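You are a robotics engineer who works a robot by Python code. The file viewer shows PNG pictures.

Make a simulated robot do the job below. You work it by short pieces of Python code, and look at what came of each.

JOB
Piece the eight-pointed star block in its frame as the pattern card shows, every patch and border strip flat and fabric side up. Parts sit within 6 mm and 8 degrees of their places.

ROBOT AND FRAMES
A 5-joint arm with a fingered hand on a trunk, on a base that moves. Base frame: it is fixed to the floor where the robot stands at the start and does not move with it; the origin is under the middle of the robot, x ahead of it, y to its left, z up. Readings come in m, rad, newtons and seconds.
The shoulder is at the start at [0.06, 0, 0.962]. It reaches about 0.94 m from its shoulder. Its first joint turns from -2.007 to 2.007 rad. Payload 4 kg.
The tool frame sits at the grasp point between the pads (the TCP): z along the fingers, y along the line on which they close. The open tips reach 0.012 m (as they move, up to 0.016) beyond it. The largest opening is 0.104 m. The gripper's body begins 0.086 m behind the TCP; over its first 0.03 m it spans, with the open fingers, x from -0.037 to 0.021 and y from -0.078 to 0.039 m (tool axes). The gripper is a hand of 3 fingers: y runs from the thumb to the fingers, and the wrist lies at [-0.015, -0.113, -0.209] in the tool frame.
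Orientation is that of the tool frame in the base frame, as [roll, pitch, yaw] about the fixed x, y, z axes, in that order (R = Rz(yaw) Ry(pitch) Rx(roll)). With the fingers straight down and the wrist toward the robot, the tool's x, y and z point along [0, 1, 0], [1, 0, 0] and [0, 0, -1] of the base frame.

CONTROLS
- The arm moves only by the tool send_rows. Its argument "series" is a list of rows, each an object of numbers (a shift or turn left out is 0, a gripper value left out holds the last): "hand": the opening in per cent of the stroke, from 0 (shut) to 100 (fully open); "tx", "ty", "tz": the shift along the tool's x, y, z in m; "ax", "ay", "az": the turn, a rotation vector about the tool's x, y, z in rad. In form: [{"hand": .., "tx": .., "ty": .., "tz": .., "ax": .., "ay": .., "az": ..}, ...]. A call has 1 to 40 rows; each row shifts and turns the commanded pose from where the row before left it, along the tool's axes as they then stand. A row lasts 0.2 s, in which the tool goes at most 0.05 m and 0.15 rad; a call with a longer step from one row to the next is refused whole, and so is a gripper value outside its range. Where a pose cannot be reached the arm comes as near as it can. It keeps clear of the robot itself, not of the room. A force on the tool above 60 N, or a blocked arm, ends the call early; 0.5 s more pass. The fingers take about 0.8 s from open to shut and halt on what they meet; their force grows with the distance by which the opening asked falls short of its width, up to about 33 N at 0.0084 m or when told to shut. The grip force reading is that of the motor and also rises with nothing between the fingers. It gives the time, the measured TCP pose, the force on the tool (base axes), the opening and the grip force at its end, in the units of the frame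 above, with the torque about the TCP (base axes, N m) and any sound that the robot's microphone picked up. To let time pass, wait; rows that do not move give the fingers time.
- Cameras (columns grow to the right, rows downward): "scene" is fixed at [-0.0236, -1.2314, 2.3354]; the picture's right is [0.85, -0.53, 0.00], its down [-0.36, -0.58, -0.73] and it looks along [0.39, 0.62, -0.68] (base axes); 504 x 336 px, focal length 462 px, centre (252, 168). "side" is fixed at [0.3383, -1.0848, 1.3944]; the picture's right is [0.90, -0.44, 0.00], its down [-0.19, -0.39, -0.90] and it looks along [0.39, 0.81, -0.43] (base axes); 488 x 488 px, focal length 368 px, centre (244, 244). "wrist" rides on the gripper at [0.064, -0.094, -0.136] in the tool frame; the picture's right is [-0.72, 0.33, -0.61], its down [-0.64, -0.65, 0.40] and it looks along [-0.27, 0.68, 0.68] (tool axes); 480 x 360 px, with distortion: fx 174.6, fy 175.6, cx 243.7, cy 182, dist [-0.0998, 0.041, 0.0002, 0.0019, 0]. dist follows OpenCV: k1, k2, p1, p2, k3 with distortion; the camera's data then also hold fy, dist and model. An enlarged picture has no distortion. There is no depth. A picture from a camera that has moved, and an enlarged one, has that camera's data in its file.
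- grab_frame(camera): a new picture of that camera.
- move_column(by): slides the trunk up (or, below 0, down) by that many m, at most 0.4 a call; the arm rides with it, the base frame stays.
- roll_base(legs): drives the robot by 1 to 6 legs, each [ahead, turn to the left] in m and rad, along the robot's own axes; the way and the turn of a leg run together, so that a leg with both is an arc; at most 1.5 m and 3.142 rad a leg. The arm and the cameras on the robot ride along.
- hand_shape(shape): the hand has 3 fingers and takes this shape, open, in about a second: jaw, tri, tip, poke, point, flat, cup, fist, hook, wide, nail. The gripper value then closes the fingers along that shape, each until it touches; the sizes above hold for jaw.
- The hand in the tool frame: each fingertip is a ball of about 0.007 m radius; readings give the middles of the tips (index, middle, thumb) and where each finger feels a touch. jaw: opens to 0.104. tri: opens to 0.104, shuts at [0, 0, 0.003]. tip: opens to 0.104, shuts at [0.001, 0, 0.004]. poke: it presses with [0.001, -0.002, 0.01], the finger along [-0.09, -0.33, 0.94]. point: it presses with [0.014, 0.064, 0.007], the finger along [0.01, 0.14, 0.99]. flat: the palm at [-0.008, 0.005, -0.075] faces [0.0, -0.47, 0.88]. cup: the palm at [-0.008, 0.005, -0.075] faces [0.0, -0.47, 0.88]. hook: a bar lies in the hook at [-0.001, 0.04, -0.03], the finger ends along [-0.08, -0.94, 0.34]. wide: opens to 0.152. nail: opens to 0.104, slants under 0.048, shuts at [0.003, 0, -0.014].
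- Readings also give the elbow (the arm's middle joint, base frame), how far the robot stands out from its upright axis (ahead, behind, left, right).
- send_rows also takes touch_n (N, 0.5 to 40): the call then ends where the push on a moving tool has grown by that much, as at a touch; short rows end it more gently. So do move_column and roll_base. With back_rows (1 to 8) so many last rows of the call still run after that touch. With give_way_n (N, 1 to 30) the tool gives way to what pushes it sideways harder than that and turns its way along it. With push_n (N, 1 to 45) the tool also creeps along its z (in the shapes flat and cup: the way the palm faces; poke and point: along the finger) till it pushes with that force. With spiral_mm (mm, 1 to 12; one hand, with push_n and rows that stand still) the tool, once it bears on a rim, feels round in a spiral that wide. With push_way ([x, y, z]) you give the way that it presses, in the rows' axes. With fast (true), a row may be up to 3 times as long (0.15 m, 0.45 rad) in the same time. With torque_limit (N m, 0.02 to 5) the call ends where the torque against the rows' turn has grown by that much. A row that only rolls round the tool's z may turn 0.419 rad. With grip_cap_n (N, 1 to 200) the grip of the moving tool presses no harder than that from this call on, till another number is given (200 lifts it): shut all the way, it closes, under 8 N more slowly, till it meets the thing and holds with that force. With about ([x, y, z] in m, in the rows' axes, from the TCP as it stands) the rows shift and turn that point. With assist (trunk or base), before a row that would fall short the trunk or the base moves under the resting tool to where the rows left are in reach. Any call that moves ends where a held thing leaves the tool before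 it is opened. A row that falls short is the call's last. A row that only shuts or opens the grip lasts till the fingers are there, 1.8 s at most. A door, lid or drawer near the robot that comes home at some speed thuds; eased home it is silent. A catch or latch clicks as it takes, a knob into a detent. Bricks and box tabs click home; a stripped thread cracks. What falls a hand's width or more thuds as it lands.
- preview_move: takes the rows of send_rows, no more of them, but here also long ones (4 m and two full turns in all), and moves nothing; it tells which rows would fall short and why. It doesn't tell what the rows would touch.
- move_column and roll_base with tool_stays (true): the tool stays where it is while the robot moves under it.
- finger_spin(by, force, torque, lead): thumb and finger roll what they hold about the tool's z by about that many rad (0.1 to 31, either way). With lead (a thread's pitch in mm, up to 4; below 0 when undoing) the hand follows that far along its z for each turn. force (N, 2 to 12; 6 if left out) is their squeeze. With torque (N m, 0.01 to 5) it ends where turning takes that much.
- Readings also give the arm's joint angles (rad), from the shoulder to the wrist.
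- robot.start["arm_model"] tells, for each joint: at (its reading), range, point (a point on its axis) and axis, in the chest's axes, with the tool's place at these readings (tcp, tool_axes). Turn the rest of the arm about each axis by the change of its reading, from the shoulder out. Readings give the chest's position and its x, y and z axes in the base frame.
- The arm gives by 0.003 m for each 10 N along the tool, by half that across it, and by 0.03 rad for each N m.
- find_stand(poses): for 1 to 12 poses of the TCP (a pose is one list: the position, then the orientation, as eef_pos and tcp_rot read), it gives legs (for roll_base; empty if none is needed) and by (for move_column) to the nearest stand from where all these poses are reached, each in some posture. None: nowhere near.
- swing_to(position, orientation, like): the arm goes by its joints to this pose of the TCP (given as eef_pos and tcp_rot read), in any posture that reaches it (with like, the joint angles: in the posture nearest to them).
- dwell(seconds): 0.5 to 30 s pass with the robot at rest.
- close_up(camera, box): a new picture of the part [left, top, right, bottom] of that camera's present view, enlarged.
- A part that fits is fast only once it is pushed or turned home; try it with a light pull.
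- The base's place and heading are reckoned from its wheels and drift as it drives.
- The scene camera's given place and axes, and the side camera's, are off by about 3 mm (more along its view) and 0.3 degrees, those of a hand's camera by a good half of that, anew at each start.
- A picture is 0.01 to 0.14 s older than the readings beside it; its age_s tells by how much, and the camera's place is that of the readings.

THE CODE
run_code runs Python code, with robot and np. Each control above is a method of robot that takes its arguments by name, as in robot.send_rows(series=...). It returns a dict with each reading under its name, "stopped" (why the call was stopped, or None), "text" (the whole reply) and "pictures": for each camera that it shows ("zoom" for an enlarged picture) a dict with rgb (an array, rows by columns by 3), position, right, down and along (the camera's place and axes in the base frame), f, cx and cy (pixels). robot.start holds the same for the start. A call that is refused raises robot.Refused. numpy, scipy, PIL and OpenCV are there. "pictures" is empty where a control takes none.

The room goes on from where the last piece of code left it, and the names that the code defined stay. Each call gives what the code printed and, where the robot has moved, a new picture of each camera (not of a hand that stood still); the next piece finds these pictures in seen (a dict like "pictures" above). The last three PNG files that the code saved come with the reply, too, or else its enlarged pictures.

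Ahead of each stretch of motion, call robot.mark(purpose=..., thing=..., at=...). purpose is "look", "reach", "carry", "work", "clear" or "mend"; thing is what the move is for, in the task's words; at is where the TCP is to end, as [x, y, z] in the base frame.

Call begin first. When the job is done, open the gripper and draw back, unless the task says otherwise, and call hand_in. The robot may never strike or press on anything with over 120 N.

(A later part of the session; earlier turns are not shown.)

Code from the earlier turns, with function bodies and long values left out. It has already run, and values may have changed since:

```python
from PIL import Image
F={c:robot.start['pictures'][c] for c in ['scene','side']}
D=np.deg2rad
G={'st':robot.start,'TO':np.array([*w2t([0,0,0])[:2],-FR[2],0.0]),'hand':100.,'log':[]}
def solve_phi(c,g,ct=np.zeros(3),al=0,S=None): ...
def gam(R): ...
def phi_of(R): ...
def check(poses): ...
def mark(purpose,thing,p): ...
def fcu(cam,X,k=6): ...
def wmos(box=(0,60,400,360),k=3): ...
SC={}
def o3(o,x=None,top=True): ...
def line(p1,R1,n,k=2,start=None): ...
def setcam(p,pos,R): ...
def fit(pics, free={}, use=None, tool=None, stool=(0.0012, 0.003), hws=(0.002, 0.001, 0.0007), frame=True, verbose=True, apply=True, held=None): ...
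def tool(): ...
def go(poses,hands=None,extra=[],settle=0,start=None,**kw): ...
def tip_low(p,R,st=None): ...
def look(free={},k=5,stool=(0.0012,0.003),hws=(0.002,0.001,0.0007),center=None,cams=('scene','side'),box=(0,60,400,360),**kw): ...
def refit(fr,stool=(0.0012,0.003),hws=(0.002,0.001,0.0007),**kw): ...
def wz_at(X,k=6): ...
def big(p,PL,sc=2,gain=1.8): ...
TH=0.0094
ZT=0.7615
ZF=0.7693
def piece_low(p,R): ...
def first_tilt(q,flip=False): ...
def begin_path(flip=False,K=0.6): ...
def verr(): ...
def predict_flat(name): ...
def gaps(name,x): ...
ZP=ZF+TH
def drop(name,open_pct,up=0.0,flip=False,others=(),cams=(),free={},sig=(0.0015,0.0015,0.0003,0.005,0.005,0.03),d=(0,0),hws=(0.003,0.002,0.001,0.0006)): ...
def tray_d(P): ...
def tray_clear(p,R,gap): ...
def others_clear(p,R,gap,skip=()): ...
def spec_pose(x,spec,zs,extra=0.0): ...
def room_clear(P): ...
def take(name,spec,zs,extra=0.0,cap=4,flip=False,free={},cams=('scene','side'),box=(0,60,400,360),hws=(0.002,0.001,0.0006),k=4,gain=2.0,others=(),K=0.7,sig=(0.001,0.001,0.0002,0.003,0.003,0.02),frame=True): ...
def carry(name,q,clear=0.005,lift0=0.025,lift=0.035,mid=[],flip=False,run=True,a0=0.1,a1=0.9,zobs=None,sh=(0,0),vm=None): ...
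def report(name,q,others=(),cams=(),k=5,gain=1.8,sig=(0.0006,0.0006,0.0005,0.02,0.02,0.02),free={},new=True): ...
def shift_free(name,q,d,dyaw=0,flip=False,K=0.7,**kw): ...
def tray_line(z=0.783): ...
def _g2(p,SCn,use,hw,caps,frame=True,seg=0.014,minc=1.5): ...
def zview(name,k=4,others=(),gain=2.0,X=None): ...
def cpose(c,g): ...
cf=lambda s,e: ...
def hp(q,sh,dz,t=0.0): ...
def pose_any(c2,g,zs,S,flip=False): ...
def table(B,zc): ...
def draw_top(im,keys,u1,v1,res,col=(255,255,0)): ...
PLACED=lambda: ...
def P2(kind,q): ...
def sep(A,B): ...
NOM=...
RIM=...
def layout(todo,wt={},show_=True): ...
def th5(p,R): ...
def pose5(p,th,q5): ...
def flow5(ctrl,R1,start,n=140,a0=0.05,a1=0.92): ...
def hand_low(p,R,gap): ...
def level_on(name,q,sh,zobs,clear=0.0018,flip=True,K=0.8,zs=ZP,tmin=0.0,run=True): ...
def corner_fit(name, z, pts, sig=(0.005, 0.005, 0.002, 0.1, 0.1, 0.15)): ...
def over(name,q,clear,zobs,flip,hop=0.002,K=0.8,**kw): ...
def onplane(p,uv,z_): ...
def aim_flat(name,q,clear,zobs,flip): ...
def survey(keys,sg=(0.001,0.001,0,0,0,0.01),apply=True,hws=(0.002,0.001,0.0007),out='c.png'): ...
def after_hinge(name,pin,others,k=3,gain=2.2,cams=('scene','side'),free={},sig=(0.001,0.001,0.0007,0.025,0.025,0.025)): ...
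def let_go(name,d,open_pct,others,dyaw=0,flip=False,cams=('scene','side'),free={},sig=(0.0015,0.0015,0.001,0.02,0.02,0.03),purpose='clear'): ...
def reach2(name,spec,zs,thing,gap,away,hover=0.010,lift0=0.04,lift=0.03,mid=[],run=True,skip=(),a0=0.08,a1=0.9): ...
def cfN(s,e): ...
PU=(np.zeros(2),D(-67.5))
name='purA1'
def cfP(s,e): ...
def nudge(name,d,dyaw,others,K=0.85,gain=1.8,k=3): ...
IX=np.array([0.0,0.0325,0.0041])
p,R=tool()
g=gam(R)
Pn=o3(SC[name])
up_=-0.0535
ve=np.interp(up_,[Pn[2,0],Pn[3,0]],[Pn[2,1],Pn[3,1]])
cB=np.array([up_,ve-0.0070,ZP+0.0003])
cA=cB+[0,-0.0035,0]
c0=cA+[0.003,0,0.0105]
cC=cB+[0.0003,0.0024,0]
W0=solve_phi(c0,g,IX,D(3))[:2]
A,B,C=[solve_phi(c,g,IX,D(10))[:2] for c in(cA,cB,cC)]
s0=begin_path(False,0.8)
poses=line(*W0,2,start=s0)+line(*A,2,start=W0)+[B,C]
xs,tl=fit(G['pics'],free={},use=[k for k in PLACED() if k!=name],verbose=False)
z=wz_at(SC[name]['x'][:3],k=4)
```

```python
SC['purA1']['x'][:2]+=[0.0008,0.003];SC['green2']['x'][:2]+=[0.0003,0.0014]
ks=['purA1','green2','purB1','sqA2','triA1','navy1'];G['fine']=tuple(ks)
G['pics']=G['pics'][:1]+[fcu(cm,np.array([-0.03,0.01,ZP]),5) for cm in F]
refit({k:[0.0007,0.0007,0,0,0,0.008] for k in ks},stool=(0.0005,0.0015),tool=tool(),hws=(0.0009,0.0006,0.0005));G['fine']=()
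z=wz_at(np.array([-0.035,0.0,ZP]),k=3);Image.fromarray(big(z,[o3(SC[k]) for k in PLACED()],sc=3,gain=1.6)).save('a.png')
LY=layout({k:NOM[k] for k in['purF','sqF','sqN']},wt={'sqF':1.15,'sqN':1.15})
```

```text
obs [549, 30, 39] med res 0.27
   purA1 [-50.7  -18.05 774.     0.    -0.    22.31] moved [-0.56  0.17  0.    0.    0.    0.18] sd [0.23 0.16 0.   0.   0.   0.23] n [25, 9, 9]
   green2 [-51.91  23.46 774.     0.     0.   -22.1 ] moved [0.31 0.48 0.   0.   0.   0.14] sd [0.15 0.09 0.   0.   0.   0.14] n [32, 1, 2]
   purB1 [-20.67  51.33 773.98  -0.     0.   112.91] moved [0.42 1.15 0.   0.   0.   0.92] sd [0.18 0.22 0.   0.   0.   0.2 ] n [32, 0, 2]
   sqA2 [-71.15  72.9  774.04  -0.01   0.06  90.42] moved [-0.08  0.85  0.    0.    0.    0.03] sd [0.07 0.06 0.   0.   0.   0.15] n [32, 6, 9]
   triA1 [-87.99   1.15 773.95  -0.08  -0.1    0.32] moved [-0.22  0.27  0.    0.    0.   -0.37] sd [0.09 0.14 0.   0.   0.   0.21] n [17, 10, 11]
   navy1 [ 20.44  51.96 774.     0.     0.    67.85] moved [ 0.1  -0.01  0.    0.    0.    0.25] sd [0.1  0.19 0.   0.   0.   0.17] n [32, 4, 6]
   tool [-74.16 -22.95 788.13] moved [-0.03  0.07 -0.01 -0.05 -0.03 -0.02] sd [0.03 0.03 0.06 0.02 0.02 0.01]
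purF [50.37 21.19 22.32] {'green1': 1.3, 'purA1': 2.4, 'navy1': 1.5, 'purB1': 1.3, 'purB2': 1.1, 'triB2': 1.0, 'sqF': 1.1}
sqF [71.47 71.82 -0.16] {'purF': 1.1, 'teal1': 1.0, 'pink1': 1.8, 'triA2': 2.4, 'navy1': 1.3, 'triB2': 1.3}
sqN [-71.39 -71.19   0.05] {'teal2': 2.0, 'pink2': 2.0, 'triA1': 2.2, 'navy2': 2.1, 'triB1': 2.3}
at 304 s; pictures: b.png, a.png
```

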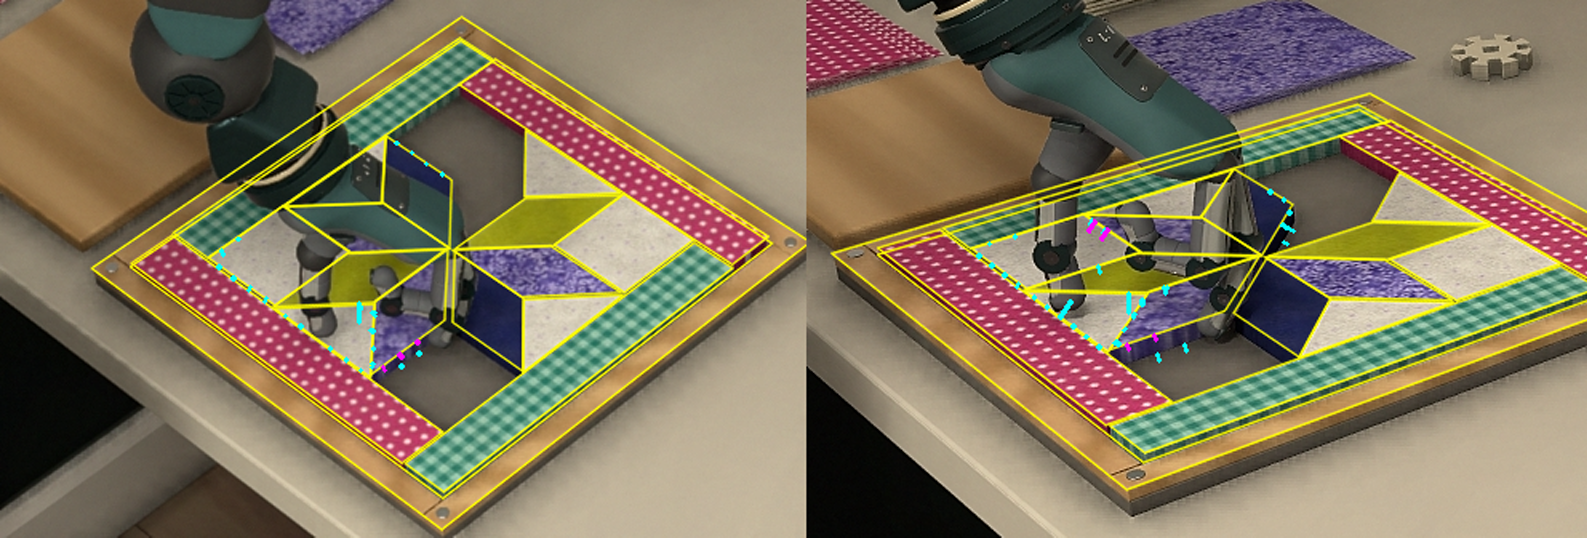

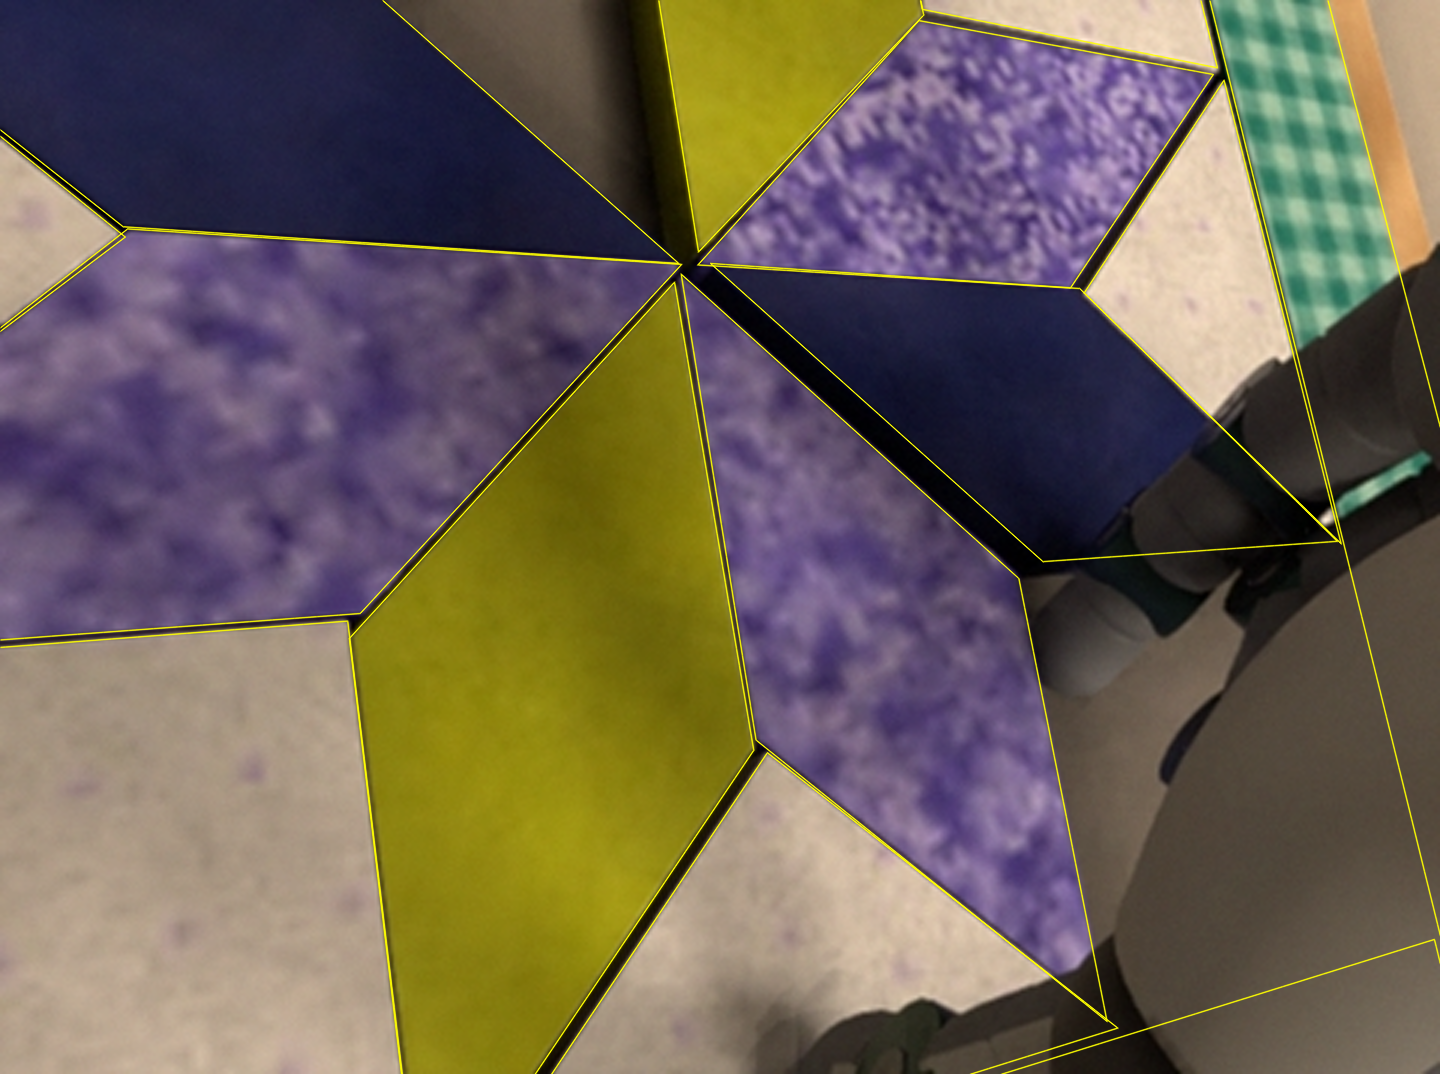

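```python
G['fine']=('purA2',)
Pn=[fcu(cm,SC['purA2']['x'][:3],6) for cm in F];fit(Pn,free={'purA2':[0.002,0.002,0,0,0,0.03]},hws=(0.003,0.002,0.001,0.0007))
reach2('purA2',PU,ZT,'purple diamond patch',0.052,np.array([-0.001,-0.003]),hover=0.011,lift0=0.045,lift=0.04)
look(free={'purA2':[0.001,0.001,0.0002,0.002,0.002,0.01]},stool=(0.003,0.003,0.002,0.003,0.003,0.005),center=SC['purA2']['x'][:3],box=(0,0,400,360),hws=(0.005,0.003,0.0015,0.0007));verr()
zview('purA2',k=3,gain=2.0)
```

```text
obs [21, 20] med res 0.17
   purA2 [ 212.07 -319.46  766.2     0.      0.     -0.86] moved [-0.13 -0.16  0.    0.    0.    0.34] sd [0.25 0.11 0.   0.   0.   0.24] n [21, 20]
n 16 bad [] q_end [1.548  1.5143 0.7942 0.1356 0.4524] wrist dist 0.333 0.669
phi 16.3 clear [0.1348 0.1006 0.1149 0.147  0.0951 0.0991] tray 0.0285 pieces (0.0026, 'navy2') first rows [array([-0.4, -3.1,  7.8]), array([  6. , -10.8,  24.2])]
t 307.1 stop None p [ 0.2124 -0.3209  0.7855] gam -68.10 phi 16.04 al -0.14 F [-0.1, -0.9, 0.4] gap 0.052 grip 0.0
   tips [[-0.0005, 0.0323, 0.0045], [-0.0085, -0.0041, -0.0465], [0.0004, -0.0344, 0.0033]] chest z 1.2097 {}
   err mm [ 1.43 -1.07  1.48] deg [-0.23  0.19  0.26]
obs [25, 10, 12] med res 0.12
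   purA2 [ 212.15 -319.32  766.08    0.     -0.     -0.84] moved [ 0.08  0.13 -0.12  0.   -0.    0.02] sd [0.38 0.23 0.17 0.11 0.11 0.32] n [25, 10, 12]
   tool [ 210.66 -321.39  786.18] moved [-1.7  -0.53  0.68 -0.   -0.   -0.04] sd [0.65 0.85 1.23 0.17 0.17 0.26]
   vision-aim [-0.27 -1.59  2.16] [-0.23  0.18  0.23]
at 307 s; pictures: scene, wrist, side, b.png, a.png
```

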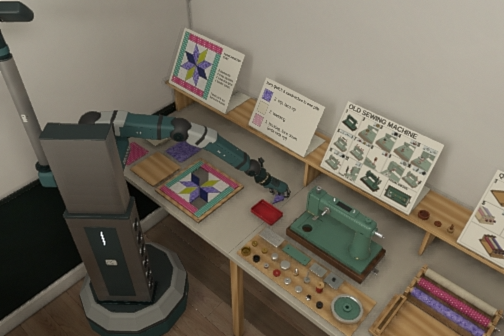

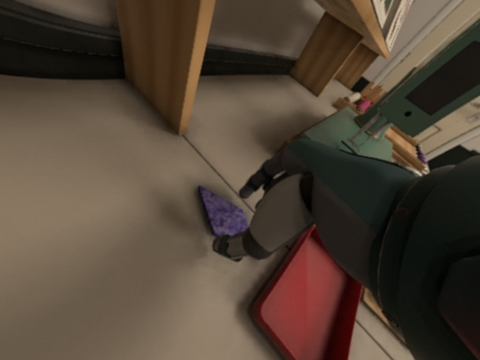

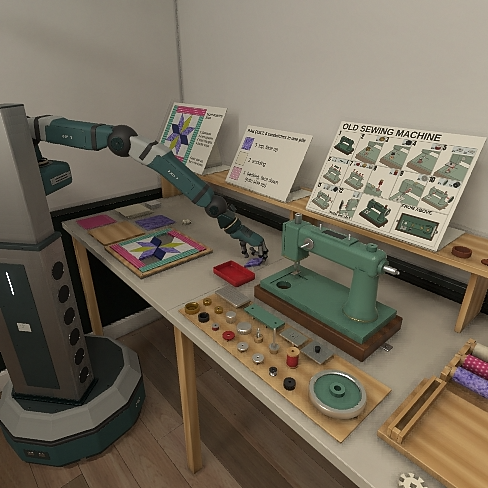

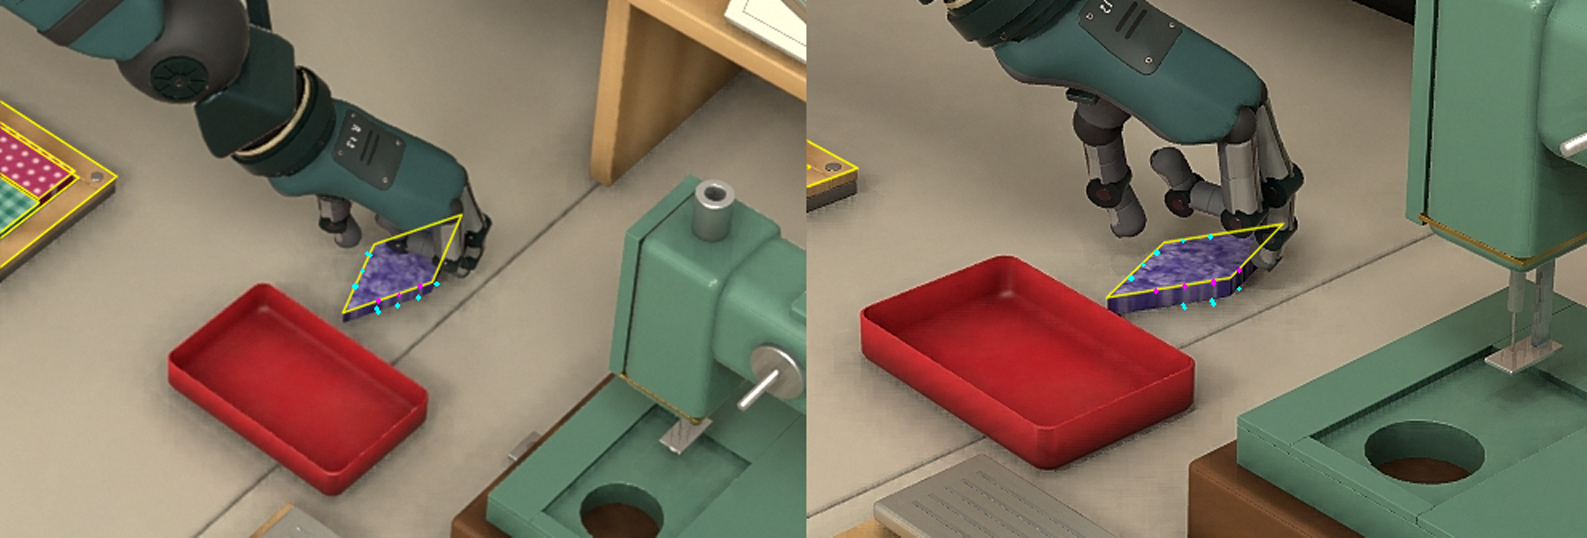

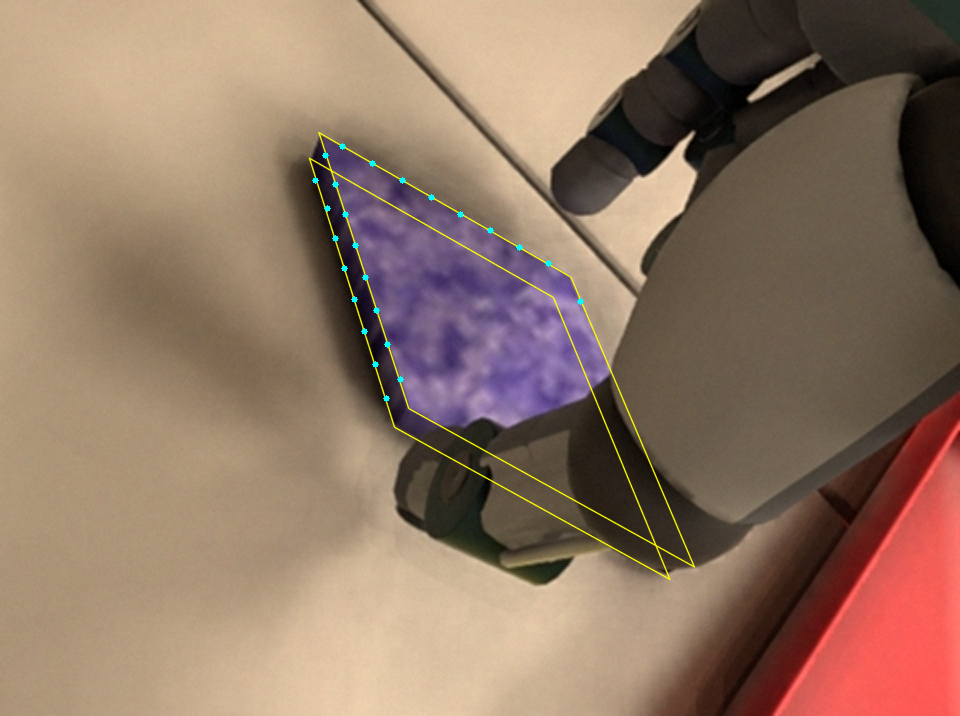

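```python
import inspect
print(SC['purA2']['x'],G['fine'],G['thing'],PU)
print({k:np.round(v*[1e3,1e3,57.3],1) for k,v in LY.items()})
p1,R1,ph=spec_pose(SC['purA2']['x'],PU,ZT,0.0008);print(np.round(p1-tool()[0],4),np.rad2deg(ph),np.rad2deg(gam(R1)),np.rad2deg(gam(tool()[1])),np.array(tip_low(p1,R1))-ZT)
print(G['st']['finger_gap'])
```

```text
[ 0.2122 -0.3193  0.7661  0.     -0.     -0.0146] ('purA2',) purple diamond patch (array([0., 0.]), np.float64(-1.1780972450961724))
{'purF': array([50.4, 21.2, 22.3]), 'sqF': array([71.5, 71.8, -0.2]), 'sqN': array([-71.4, -71.2,   0. ])}
[ 0.0004  0.0017 -0.0124] 16.297197585545288 -68.33910111600767 -68.13722440243805 [0.0009 0.0014]
0.052
at 307 s; pictures: none, as the robot has not moved
```

```python
take('purA2',PU,ZT,0.0006,cap=4,box=(0,0,400,360),K=0.8)
```

```text
t 309.1 stop None p [ 0.2112 -0.3173  0.7738] gam -68.12 phi 16.16 al -0.20 F [0.1, 0.2, -0.5] gap 0.038 grip 3.8
   tips [[-0.0003, 0.024, 0.0044], [-0.009, -0.0039, -0.0496], [0.0007, -0.0279, 0.0038]] chest z 1.2097 {'touch': [[0.0005, 0.0191, 0.0039], None, [-0.0016, -0.0224, 0.004]]}
   err mm [0.18 2.36 0.18] deg [-0.24  0.06  0.22]
obs [23, 7, 5] med res 0.15
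   purA2 [ 211.28 -316.12  765.89    0.02   -0.01   -0.12] moved [ 0.33  0.23 -0.19  0.01 -0.01  0.72] sd [0.39 0.24 0.17 0.17 0.17 0.41] n [23, 7, 5]
   tool [ 211.12 -317.97  774.3 ] moved [-0.06 -0.66  0.5  -0.01 -0.   -0.  ] sd [0.39 0.38 0.42 0.11 0.11 0.11]
   vision-aim [0.11 1.7  0.68] [-0.24  0.05  0.22]
   in hand [-1.53 -1.69  8.3 ] hold_phi 16.1 tips above its bottom [1.6 1.3] pinch in piece [ 1.  -1.5  4.7] -68.0
at 309 s; pictures: scene, wrist, side, b.png, a.png
```

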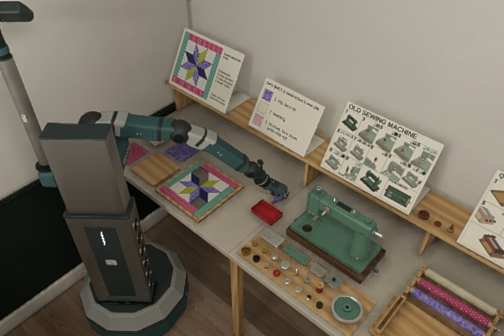

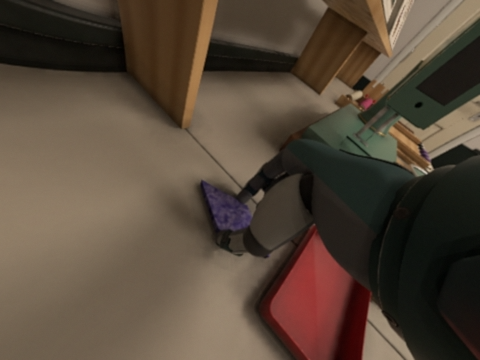

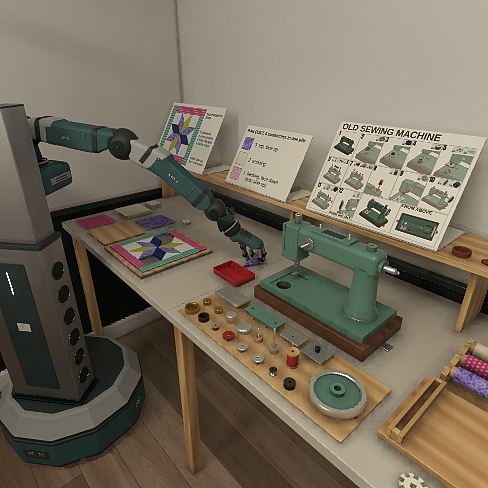

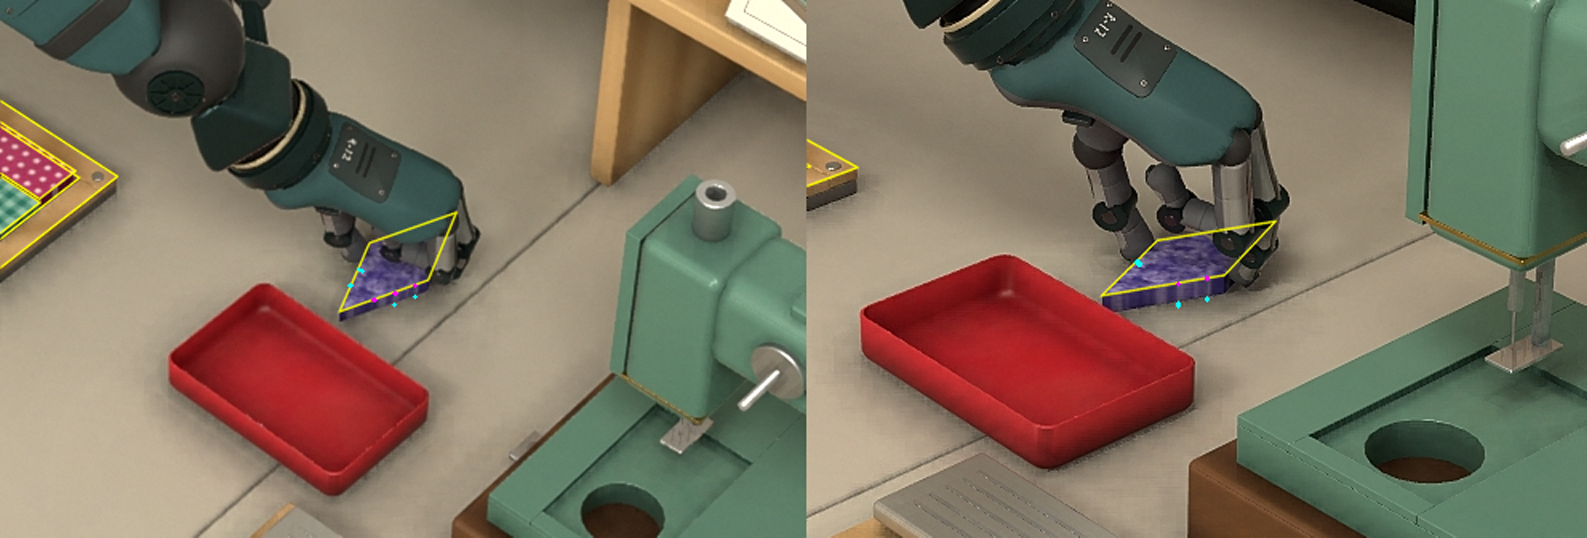

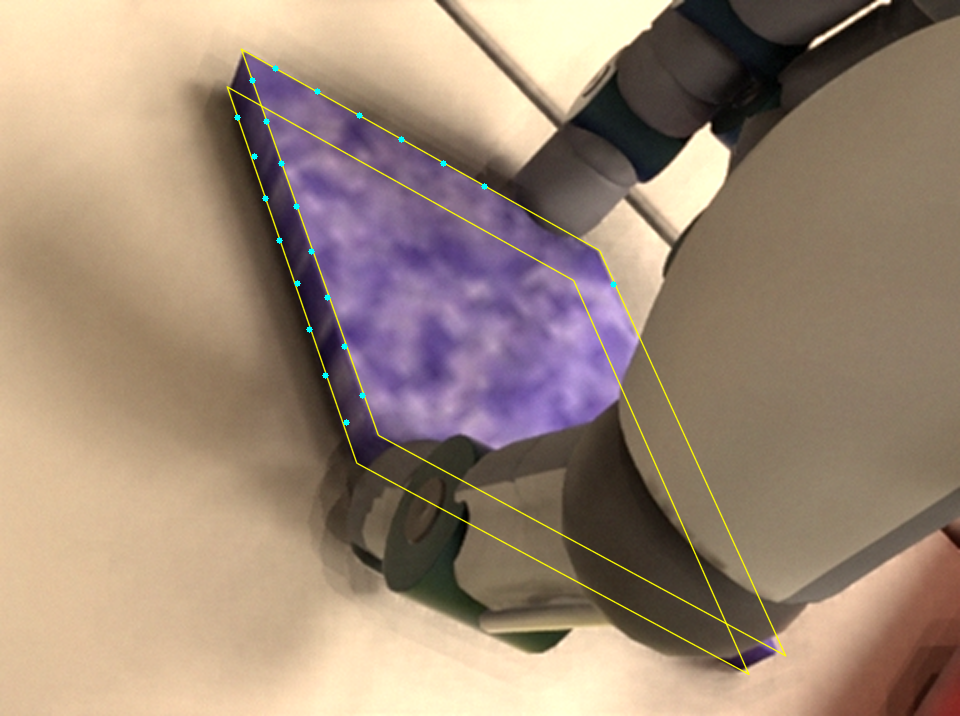

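```python
LY=layout({k:NOM[k] for k in ['purF','sqF','sqN']},wt={'sqF':1.15,'sqN':1.15})
q=LY['purF']
poses=carry('purA2',q,clear=0.006,lift0=0.045,lift=0.035,run=False,a0=0.2,a1=0.9)
print(len(poses),np.rad2deg(gam(poses[-1][1])),np.rad2deg(phi_of(poses[-1][1])),first_tilt(q))
p1,R1=aim_flat('purA2',q,0.001,(ZP,ZP+0.0018),False);print(p1,np.round(piece_low(p1,R1),4),tip_low(p1,R1))
print(np.round(piece_low(*poses[-1]),4))
for k in ['navy1','triB2','green1','purB1','purB2','navy2','green2','purA1']:print(k,np.round(SC[k]['x'][[0,1,5]]*[1e3,1e3,57.3],1))
```

```text
purF [50.37 21.19 22.32] {'green1': 1.3, 'purA1': 2.4, 'navy1': 1.5, 'purB1': 1.3, 'purB2': 1.1, 'triB2': 1.0, 'sqF': 1.1}
sqF [71.47 71.82 -0.16] {'purF': 1.1, 'teal1': 1.0, 'pink1': 1.8, 'triA2': 2.4, 'navy1': 1.3, 'triB2': 1.3}
sqN [-71.39 -71.19   0.05] {'teal2': 2.0, 'pink2': 2.0, 'triA1': 2.2, 'navy2': 2.1, 'triB1': 2.3}
n 15 bad [] q_end [ 1.2741  1.0198  2.25   -0.7993  0.2951] wrist dist 0.365 0.668
tilt -5.7 clear [0.1354 0.1041 0.1152 0.147  0.0964 0.1004] tray 0.0431 piece (np.float64(0.0009771961656570016), 'triB2') room 0.085 low [0.7782 0.7824 0.7881 0.784 ]
15 -45.67064602316787 10.420210180444156 -0.09949275047397196
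[0.052  0.0205 0.7931] [[0.0999 0.0416 0.775 ]
 [0.0421 0.0418 0.7792]
 [0.0012 0.0011 0.7849]
 [0.059  0.0009 0.7808]] (np.float64(0.7818218406337927), np.float64(0.7815))
[[0.0994 0.041  0.7782]
 [0.0416 0.0413 0.7824]
 [0.0007 0.0007 0.7881]
 [0.0585 0.0004 0.784 ]]
navy1 [20.4 52.  67.9]
triB2 [  87.6    0.6 -180. ]
green1 [ 51.3 -21.4 -23. ]
purB1 [-20.7  51.3 112.9]
purB2 [ 21.2 -49.4 113.1]
navy2 [-19.7 -51.4  67.8]
green2 [-51.9  23.5 -22.1]
purA1 [-50.7 -18.   22.3]
at 309 s; pictures: none, as the robot has not moved
```

```python
poses=carry('purA2',q,clear=0.009,lift0=0.045,lift=0.035,run=True,a0=0.2,a1=0.9)
OT=('navy1','triB2','green1','purB1','purB2','purA1')
report('purA2',q,others=OT,cams=('scene','side'),k=4)
```

```text
n 15 bad [] q_end [ 1.2741  1.01    2.2558 -0.7953  0.2951] wrist dist 0.363 0.668
tilt -5.7 clear [0.1354 0.1041 0.1152 0.147  0.0964 0.1004] tray 0.0431 piece (np.float64(0.002538540790769872), 'triB2') room 0.085 low [0.7812 0.7854 0.7911 0.787 ]
t 313.2 stop None p [0.054  0.0224 0.7986] gam -45.73 phi 10.89 al -0.37 F [-0.7, -1.1, -0.3] gap 0.0375 grip 4.2
   tips [[-0.0003, 0.024, 0.0044], [-0.0089, -0.0034, -0.0543], [0.0007, -0.0279, 0.0038]] chest z 1.2097 {'touch': [[-0.0012, 0.0193, 0.0035], None, [-0.0013, -0.0218, 0.0057]]}
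   err mm [ 2.5   2.43 -0.71] deg [ 0.21 -0.44 -0.06]
obs [240, 10, 11] med res 0.22
   purA2 [ 54.08  23.12 788.88  -2.54   4.79  21.51] moved [-0.07  0.09 -0.61 -0.67  0.03 -0.59] sd [0.27 0.14 0.19 0.67 0.37 0.29] n [23, 10, 11]
   tool [ 55.26  21.75 797.94] moved [ 0.   -0.01 -0.    0.01  0.    0.  ] sd [0.04 0.04 0.06 0.04 0.04 0.02]
   reading-vision [-1.22  0.68  0.66] in hand [-1.63 -1.82  8.91] change [-0.1  -0.13  0.6 ] [-0.72 -0.29  0.43] hold_phi 16.4 
   tips low [0.7866 0.7864] piece low [0.7797 0.7832 0.7887 0.7852]
   vision-aim [ 3.72  1.75 -1.37] [ 0.47 -0.4  -0.23]
   would lie at [53.65 22.62 21.51] target [50.37 21.19 22.32] {'pink1': -1.01, 'green1': 3.02, 'green2': 4.48, 'purA1': 3.01, 'navy1': 2.11, 'navy2': 4.88, 'purB1': 3.67, 'purB2': 4.73, 'triB2': -1.01}
at 313 s; pictures: scene, wrist, side, b.png, a.png
```

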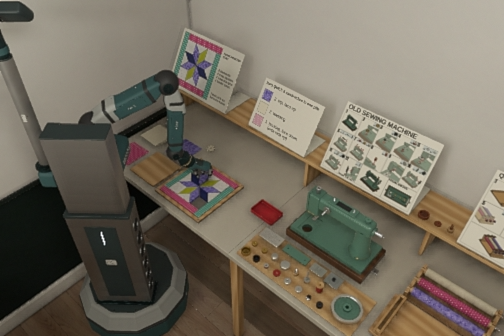

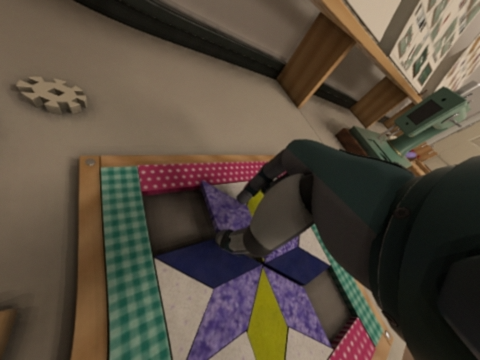

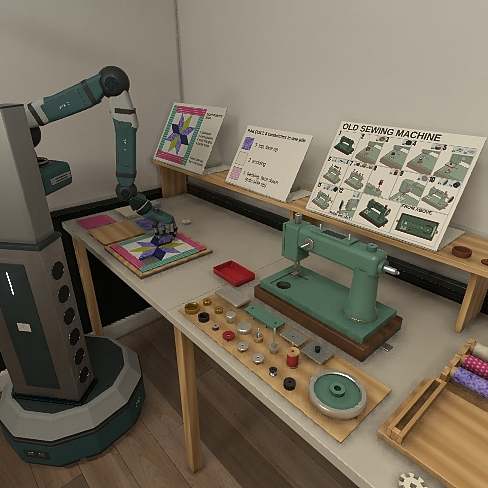

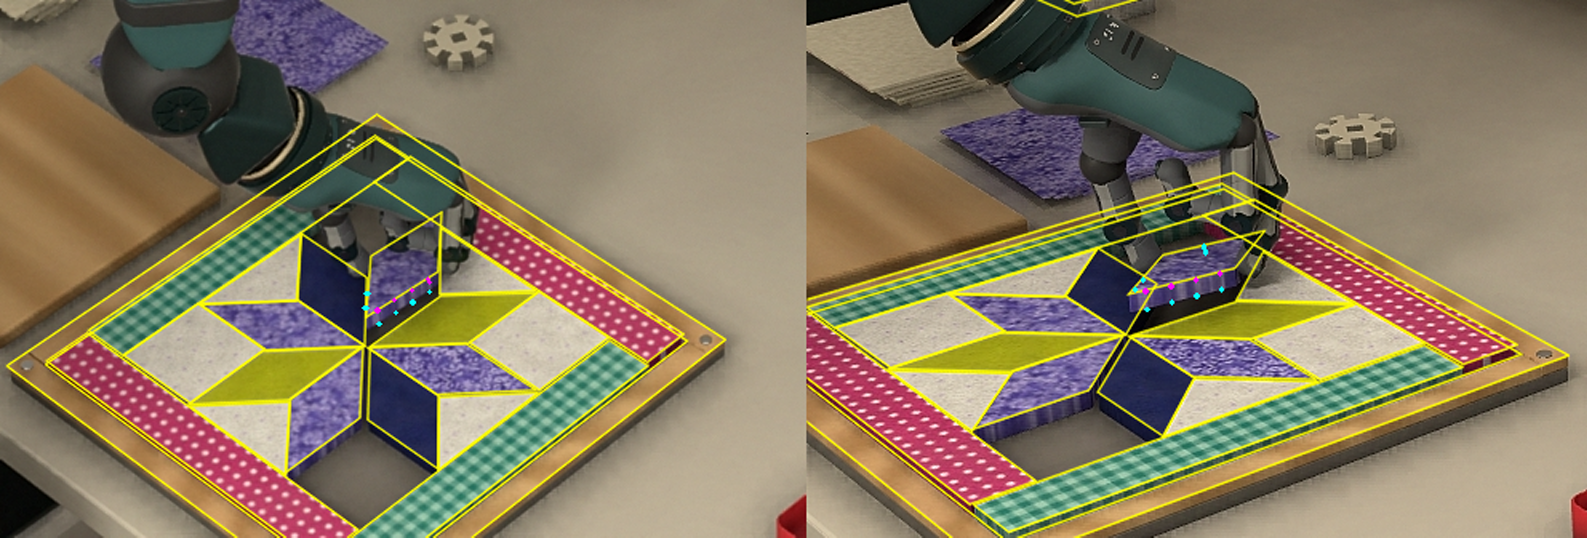

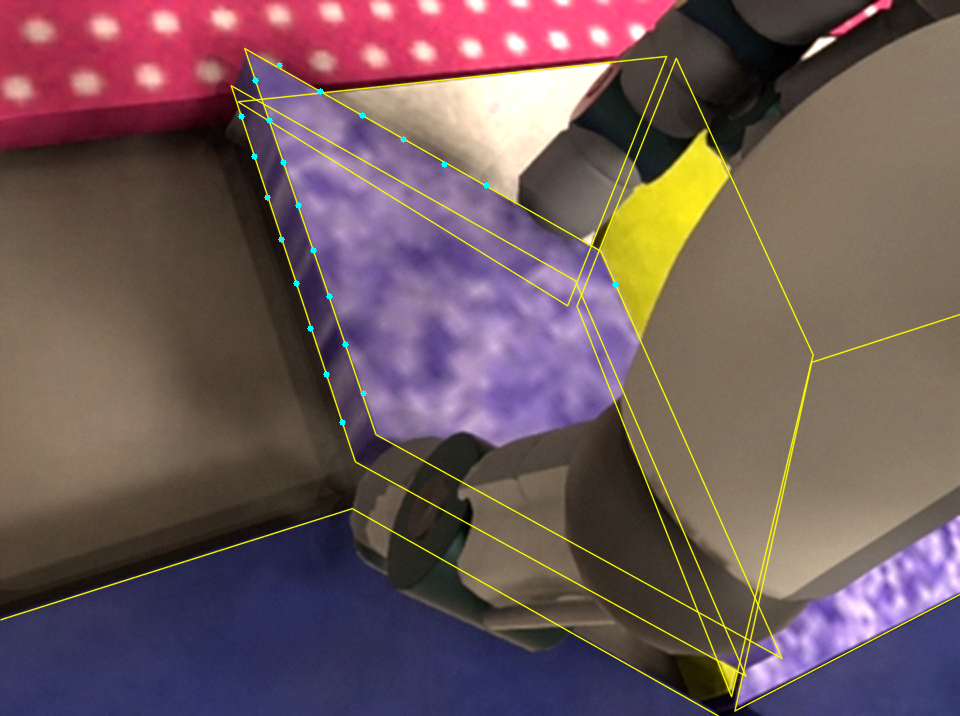

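```python
over('purA2',q+[0,0.0002,0],0.0012,(ZP,ZP+0.0018),False,hop=0.0008,K=0.9,others=OT,cams=('scene','side'),k=4)
```

```text
n 3 bad [] q_end [ 1.2711  1.0251  2.2385 -0.7812  0.2842] wrist dist 0.367 0.37
move [-2.53 -0.86 -5.03] tilt -6.5 low [0.7737 0.7784 0.785  0.7803]
t 314.3 stop None p [0.052  0.0212 0.7921] gam -44.94 phi 9.74 al 0.20 F [0.2, 0.1, -0.8] gap 0.0375 grip 3.8
   tips [[-0.0003, 0.024, 0.0044], [-0.0089, -0.0034, -0.0543], [0.0007, -0.0279, 0.0038]] chest z 1.2097 {'touch': [[-0.0013, 0.0187, 0.004], None, [-0.0007, -0.0216, 0.0044]]}
   err mm [-0.33  0.52 -0.95] deg [-0.21 -0.    0.07]
obs [246, 10, 12] med res 0.26
   purA2 [ 51.47  21.56 783.36  -3.02   6.03  22.35] moved [-0.09 -0.05 -0.13 -0.56  0.05 -0.08] sd [0.26 0.13 0.15 0.66 0.3  0.27] n [23, 10, 12]
   tool [ 52.94  20.32 792.54] moved [ 0.   -0.01  0.    0.01  0.    0.  ] sd [0.04 0.04 0.06 0.04 0.03 0.02]
   reading-vision [-0.91  0.92 -0.44] in hand [-1.76 -1.85  9.03] change [-0.12 -0.03  0.12] [-0.51 -0.27 -0.03] hold_phi 16.7 
   tips low [0.781  0.7812] piece low [0.7731 0.7775 0.7843 0.7799]
   vision-aim [ 0.58 -0.4  -0.51] [ 0.09 -0.04  0.  ]
   would lie at [50.89 20.89 22.35] target [50.37 21.39 22.32] {'pink1': 2.05, 'green1': 1.02, 'green2': 4.54, 'purA1': 3.01, 'navy1': 2.08, 'navy2': 2.37, 'purB1': 1.88, 'purB2': 1.25, 'triB2': 0.42}
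at 314 s; pictures: scene, wrist, side, b.png, a.png
```

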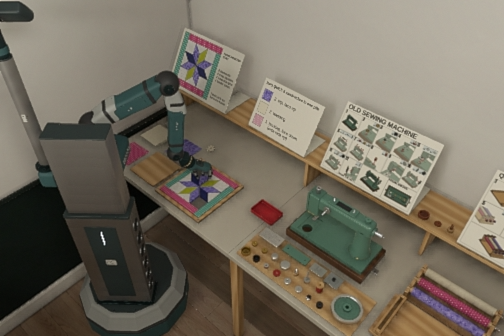

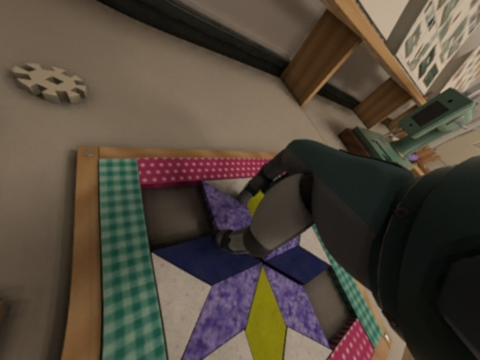

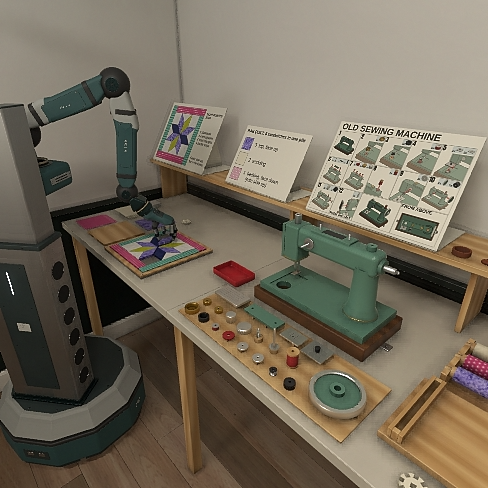

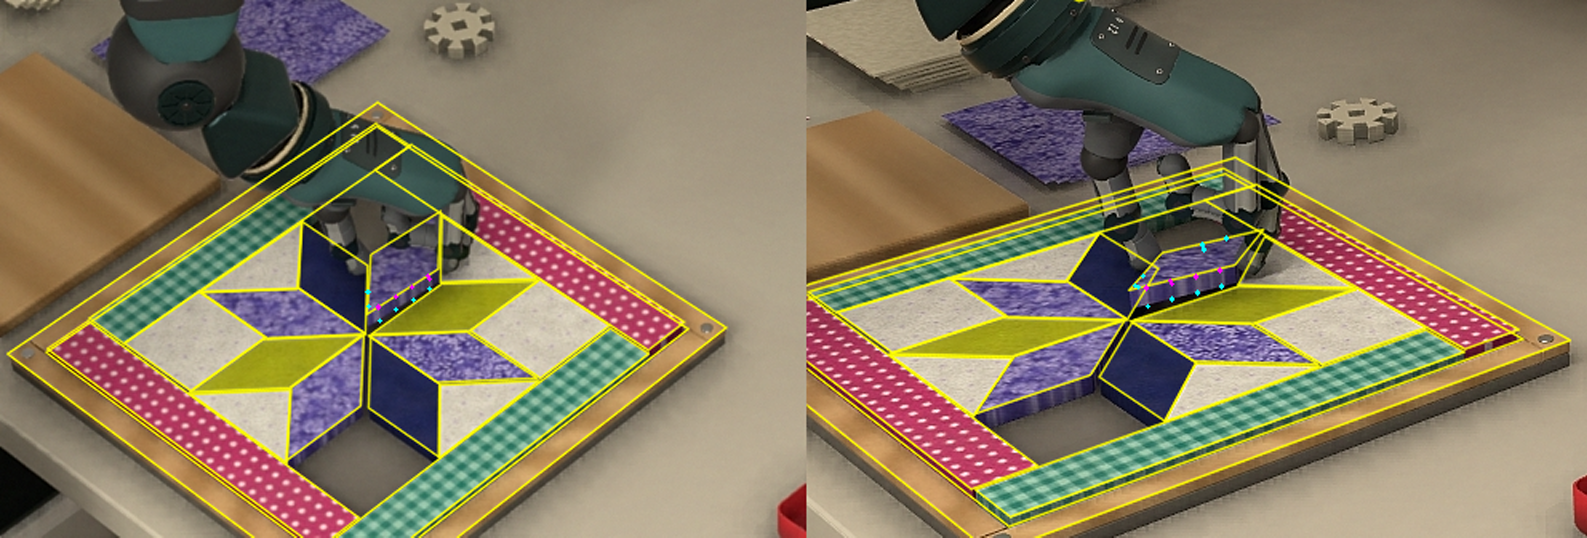

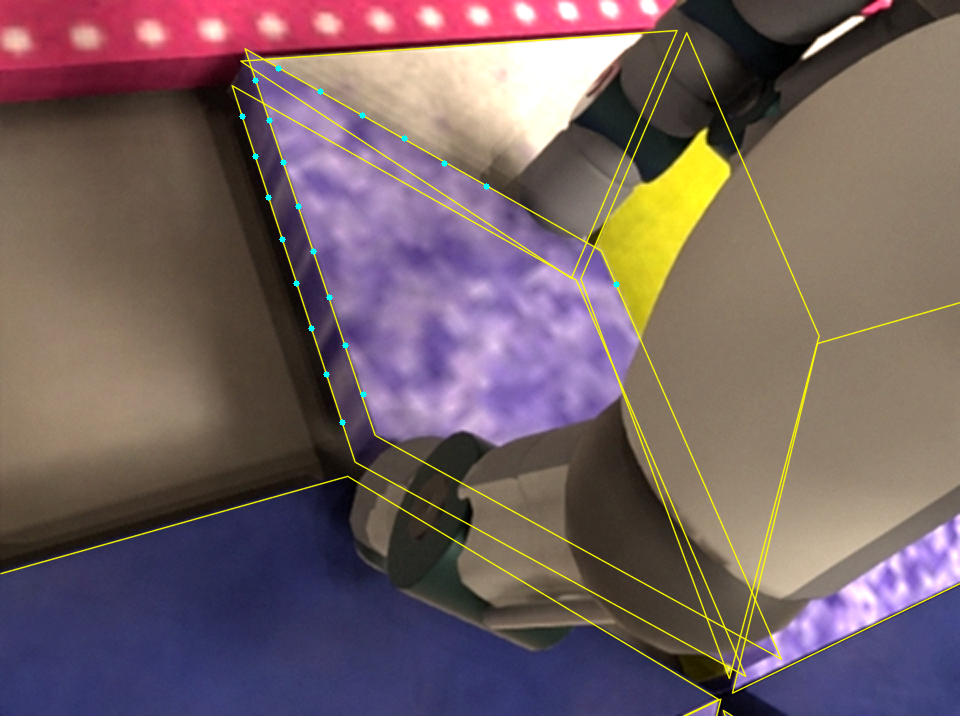

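```python
drop('purA2',48,others=OT,cams=('scene','side'))
print(np.round(o3(SC['purA2'],top=False),4),gaps('purA2',SC['purA2']['x']))
```

```text
t 315.4 stop None p [0.0519 0.0215 0.7924] gam -44.94 phi 9.74 al 0.20 F [0.1, 0.5, 0.0] gap 0.0499 grip 0.1
   tips [[-0.0004, 0.0317, 0.0041], [-0.0094, -0.0038, -0.0495], [-0.0007, -0.0331, 0.0023]] chest z 1.2097 {}
obs [240, 10, 12] med res 0.25
   purA2 [ 50.51  21.18 773.9   -0.03   0.06  22.23] moved [-0.38  0.28 -0.1  -0.03  0.06 -0.12] sd [0.23 0.14 0.14 0.27 0.24 0.29] n [25, 10, 12]
   tool [ 52.78  20.58 792.9 ] moved [-0.   -0.01  0.    0.02  0.    0.  ] sd [0.04 0.04 0.06 0.04 0.04 0.02]
   gaps {'pink1': 2.38, 'green1': 1.4, 'green2': 3.97, 'purA1': 2.44, 'navy1': 1.51, 'navy2': 2.76, 'purB1': 1.31, 'purB2': 1.23, 'triB2': 0.79}
[[0.1001 0.0414 0.7691]
 [0.0421 0.0417 0.7692]
 [0.0009 0.0009 0.7693]
 [0.0589 0.0007 0.7692]] {'pink1': 2.38, 'green1': 1.4, 'green2': 3.97, 'purA1': 2.44, 'navy1': 1.51, 'navy2': 2.76, 'purB1': 1.31, 'purB2': 1.23, 'triB2': 0.79}
at 315 s; pictures: scene, wrist, side, b.png, a.png
```

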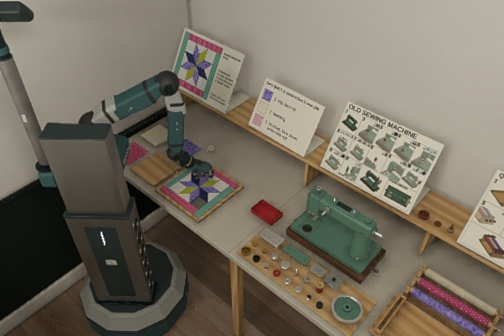

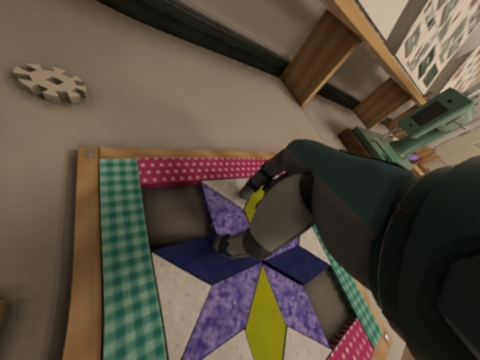

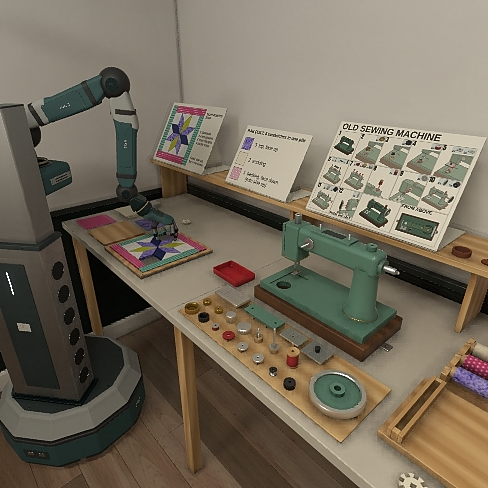

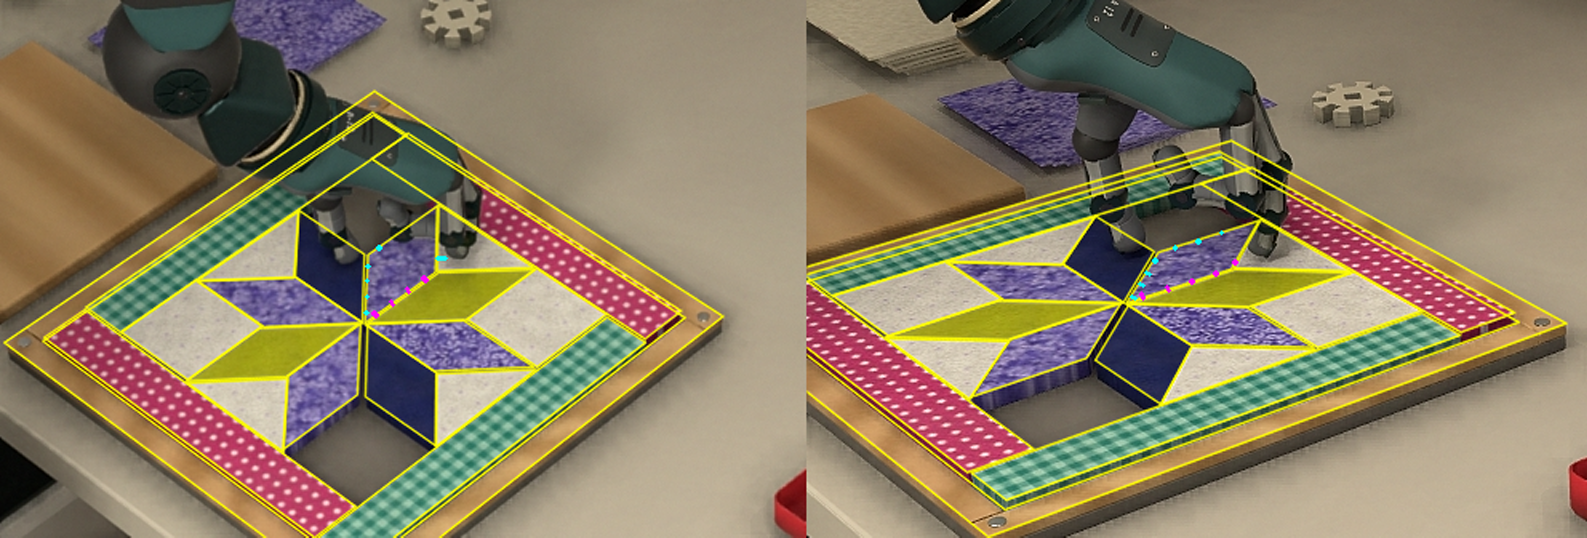

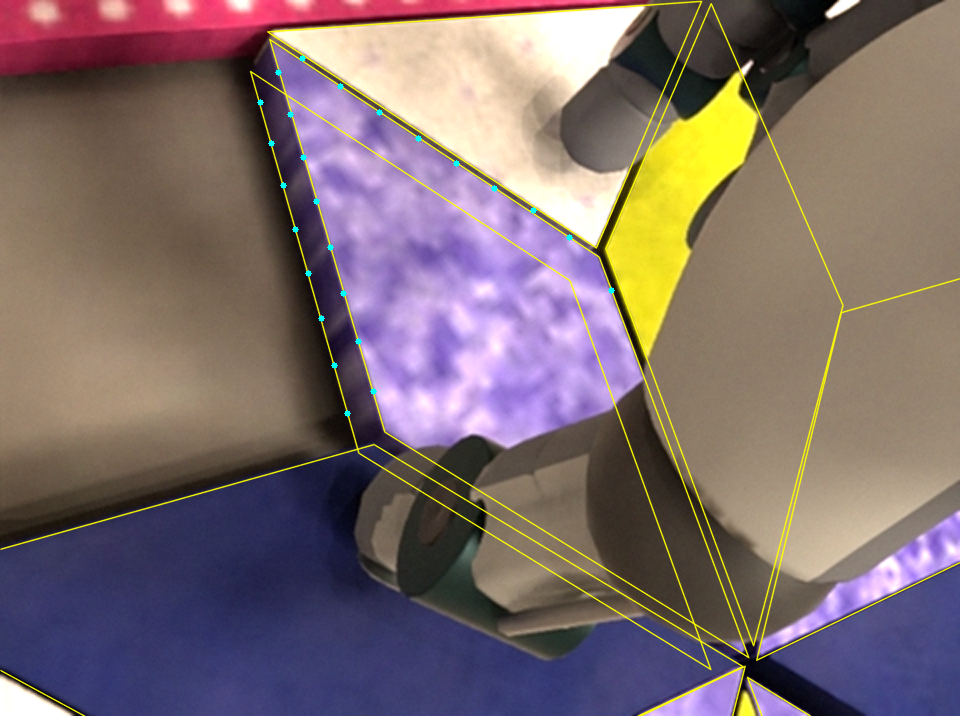

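```python
print(SC['sqB1']['x'],SC['sqB2']['x'])
for k in ['teal1','pink1','navy1','purA2','triA2','triB2']: print(k,np.round(o3(SC[k])[:,:2]*1e3,1).tolist())
print({k:np.round(v*1e3,1).tolist() for k,v in RIM.items()})
LY=layout({k:NOM[k] for k in ['sqF','sqN']})
```

```text
[0.2409 0.4698 0.7756 0.     0.     0.0435] [0.2424 0.4726 0.7662 0.     0.     0.0696]
teal1 [[-100.7, 102.6], [132.6, 101.8], [132.7, 133.1], [-100.6, 133.9]]
pink1 [[102.5, 102.1], [102.5, -131.2], [133.8, -131.2], [133.8, 102.1]]
navy1 [[40.6, 101.6], [-0.1, 60.3], [0.3, 2.4], [41.0, 43.6]]
purA2 [[100.1, 41.4], [42.1, 41.7], [0.9, 0.9], [58.9, 0.7]]
triA2 [[-1.2, 60.2], [40.0, 100.8], [-41.8, 101.4]]
triB2 [[60.3, 0.6], [101.2, -40.3], [101.3, 41.5]]
{'rimR': [[150.0, -134.5], [-150.0, -134.5], [-150.0, -150.0], [150.0, -150.0]], 'rimN': [[-134.5, 150.0], [-150.0, 150.0], [-150.0, -150.0], [-134.5, -150.0]]}
sqF [71.5  71.81 -0.2 ] {'teal1': 1.0, 'pink1': 1.7, 'purA2': 1.1, 'triA2': 2.4, 'navy1': 1.3, 'triB2': 1.3}
sqN [-71.37 -71.09   0.06] {'teal2': 2.1, 'pink2': 2.0, 'triA1': 2.2, 'navy2': 2.1, 'triB1': 2.4}
at 315 s; pictures: none, as the robot has not moved
```

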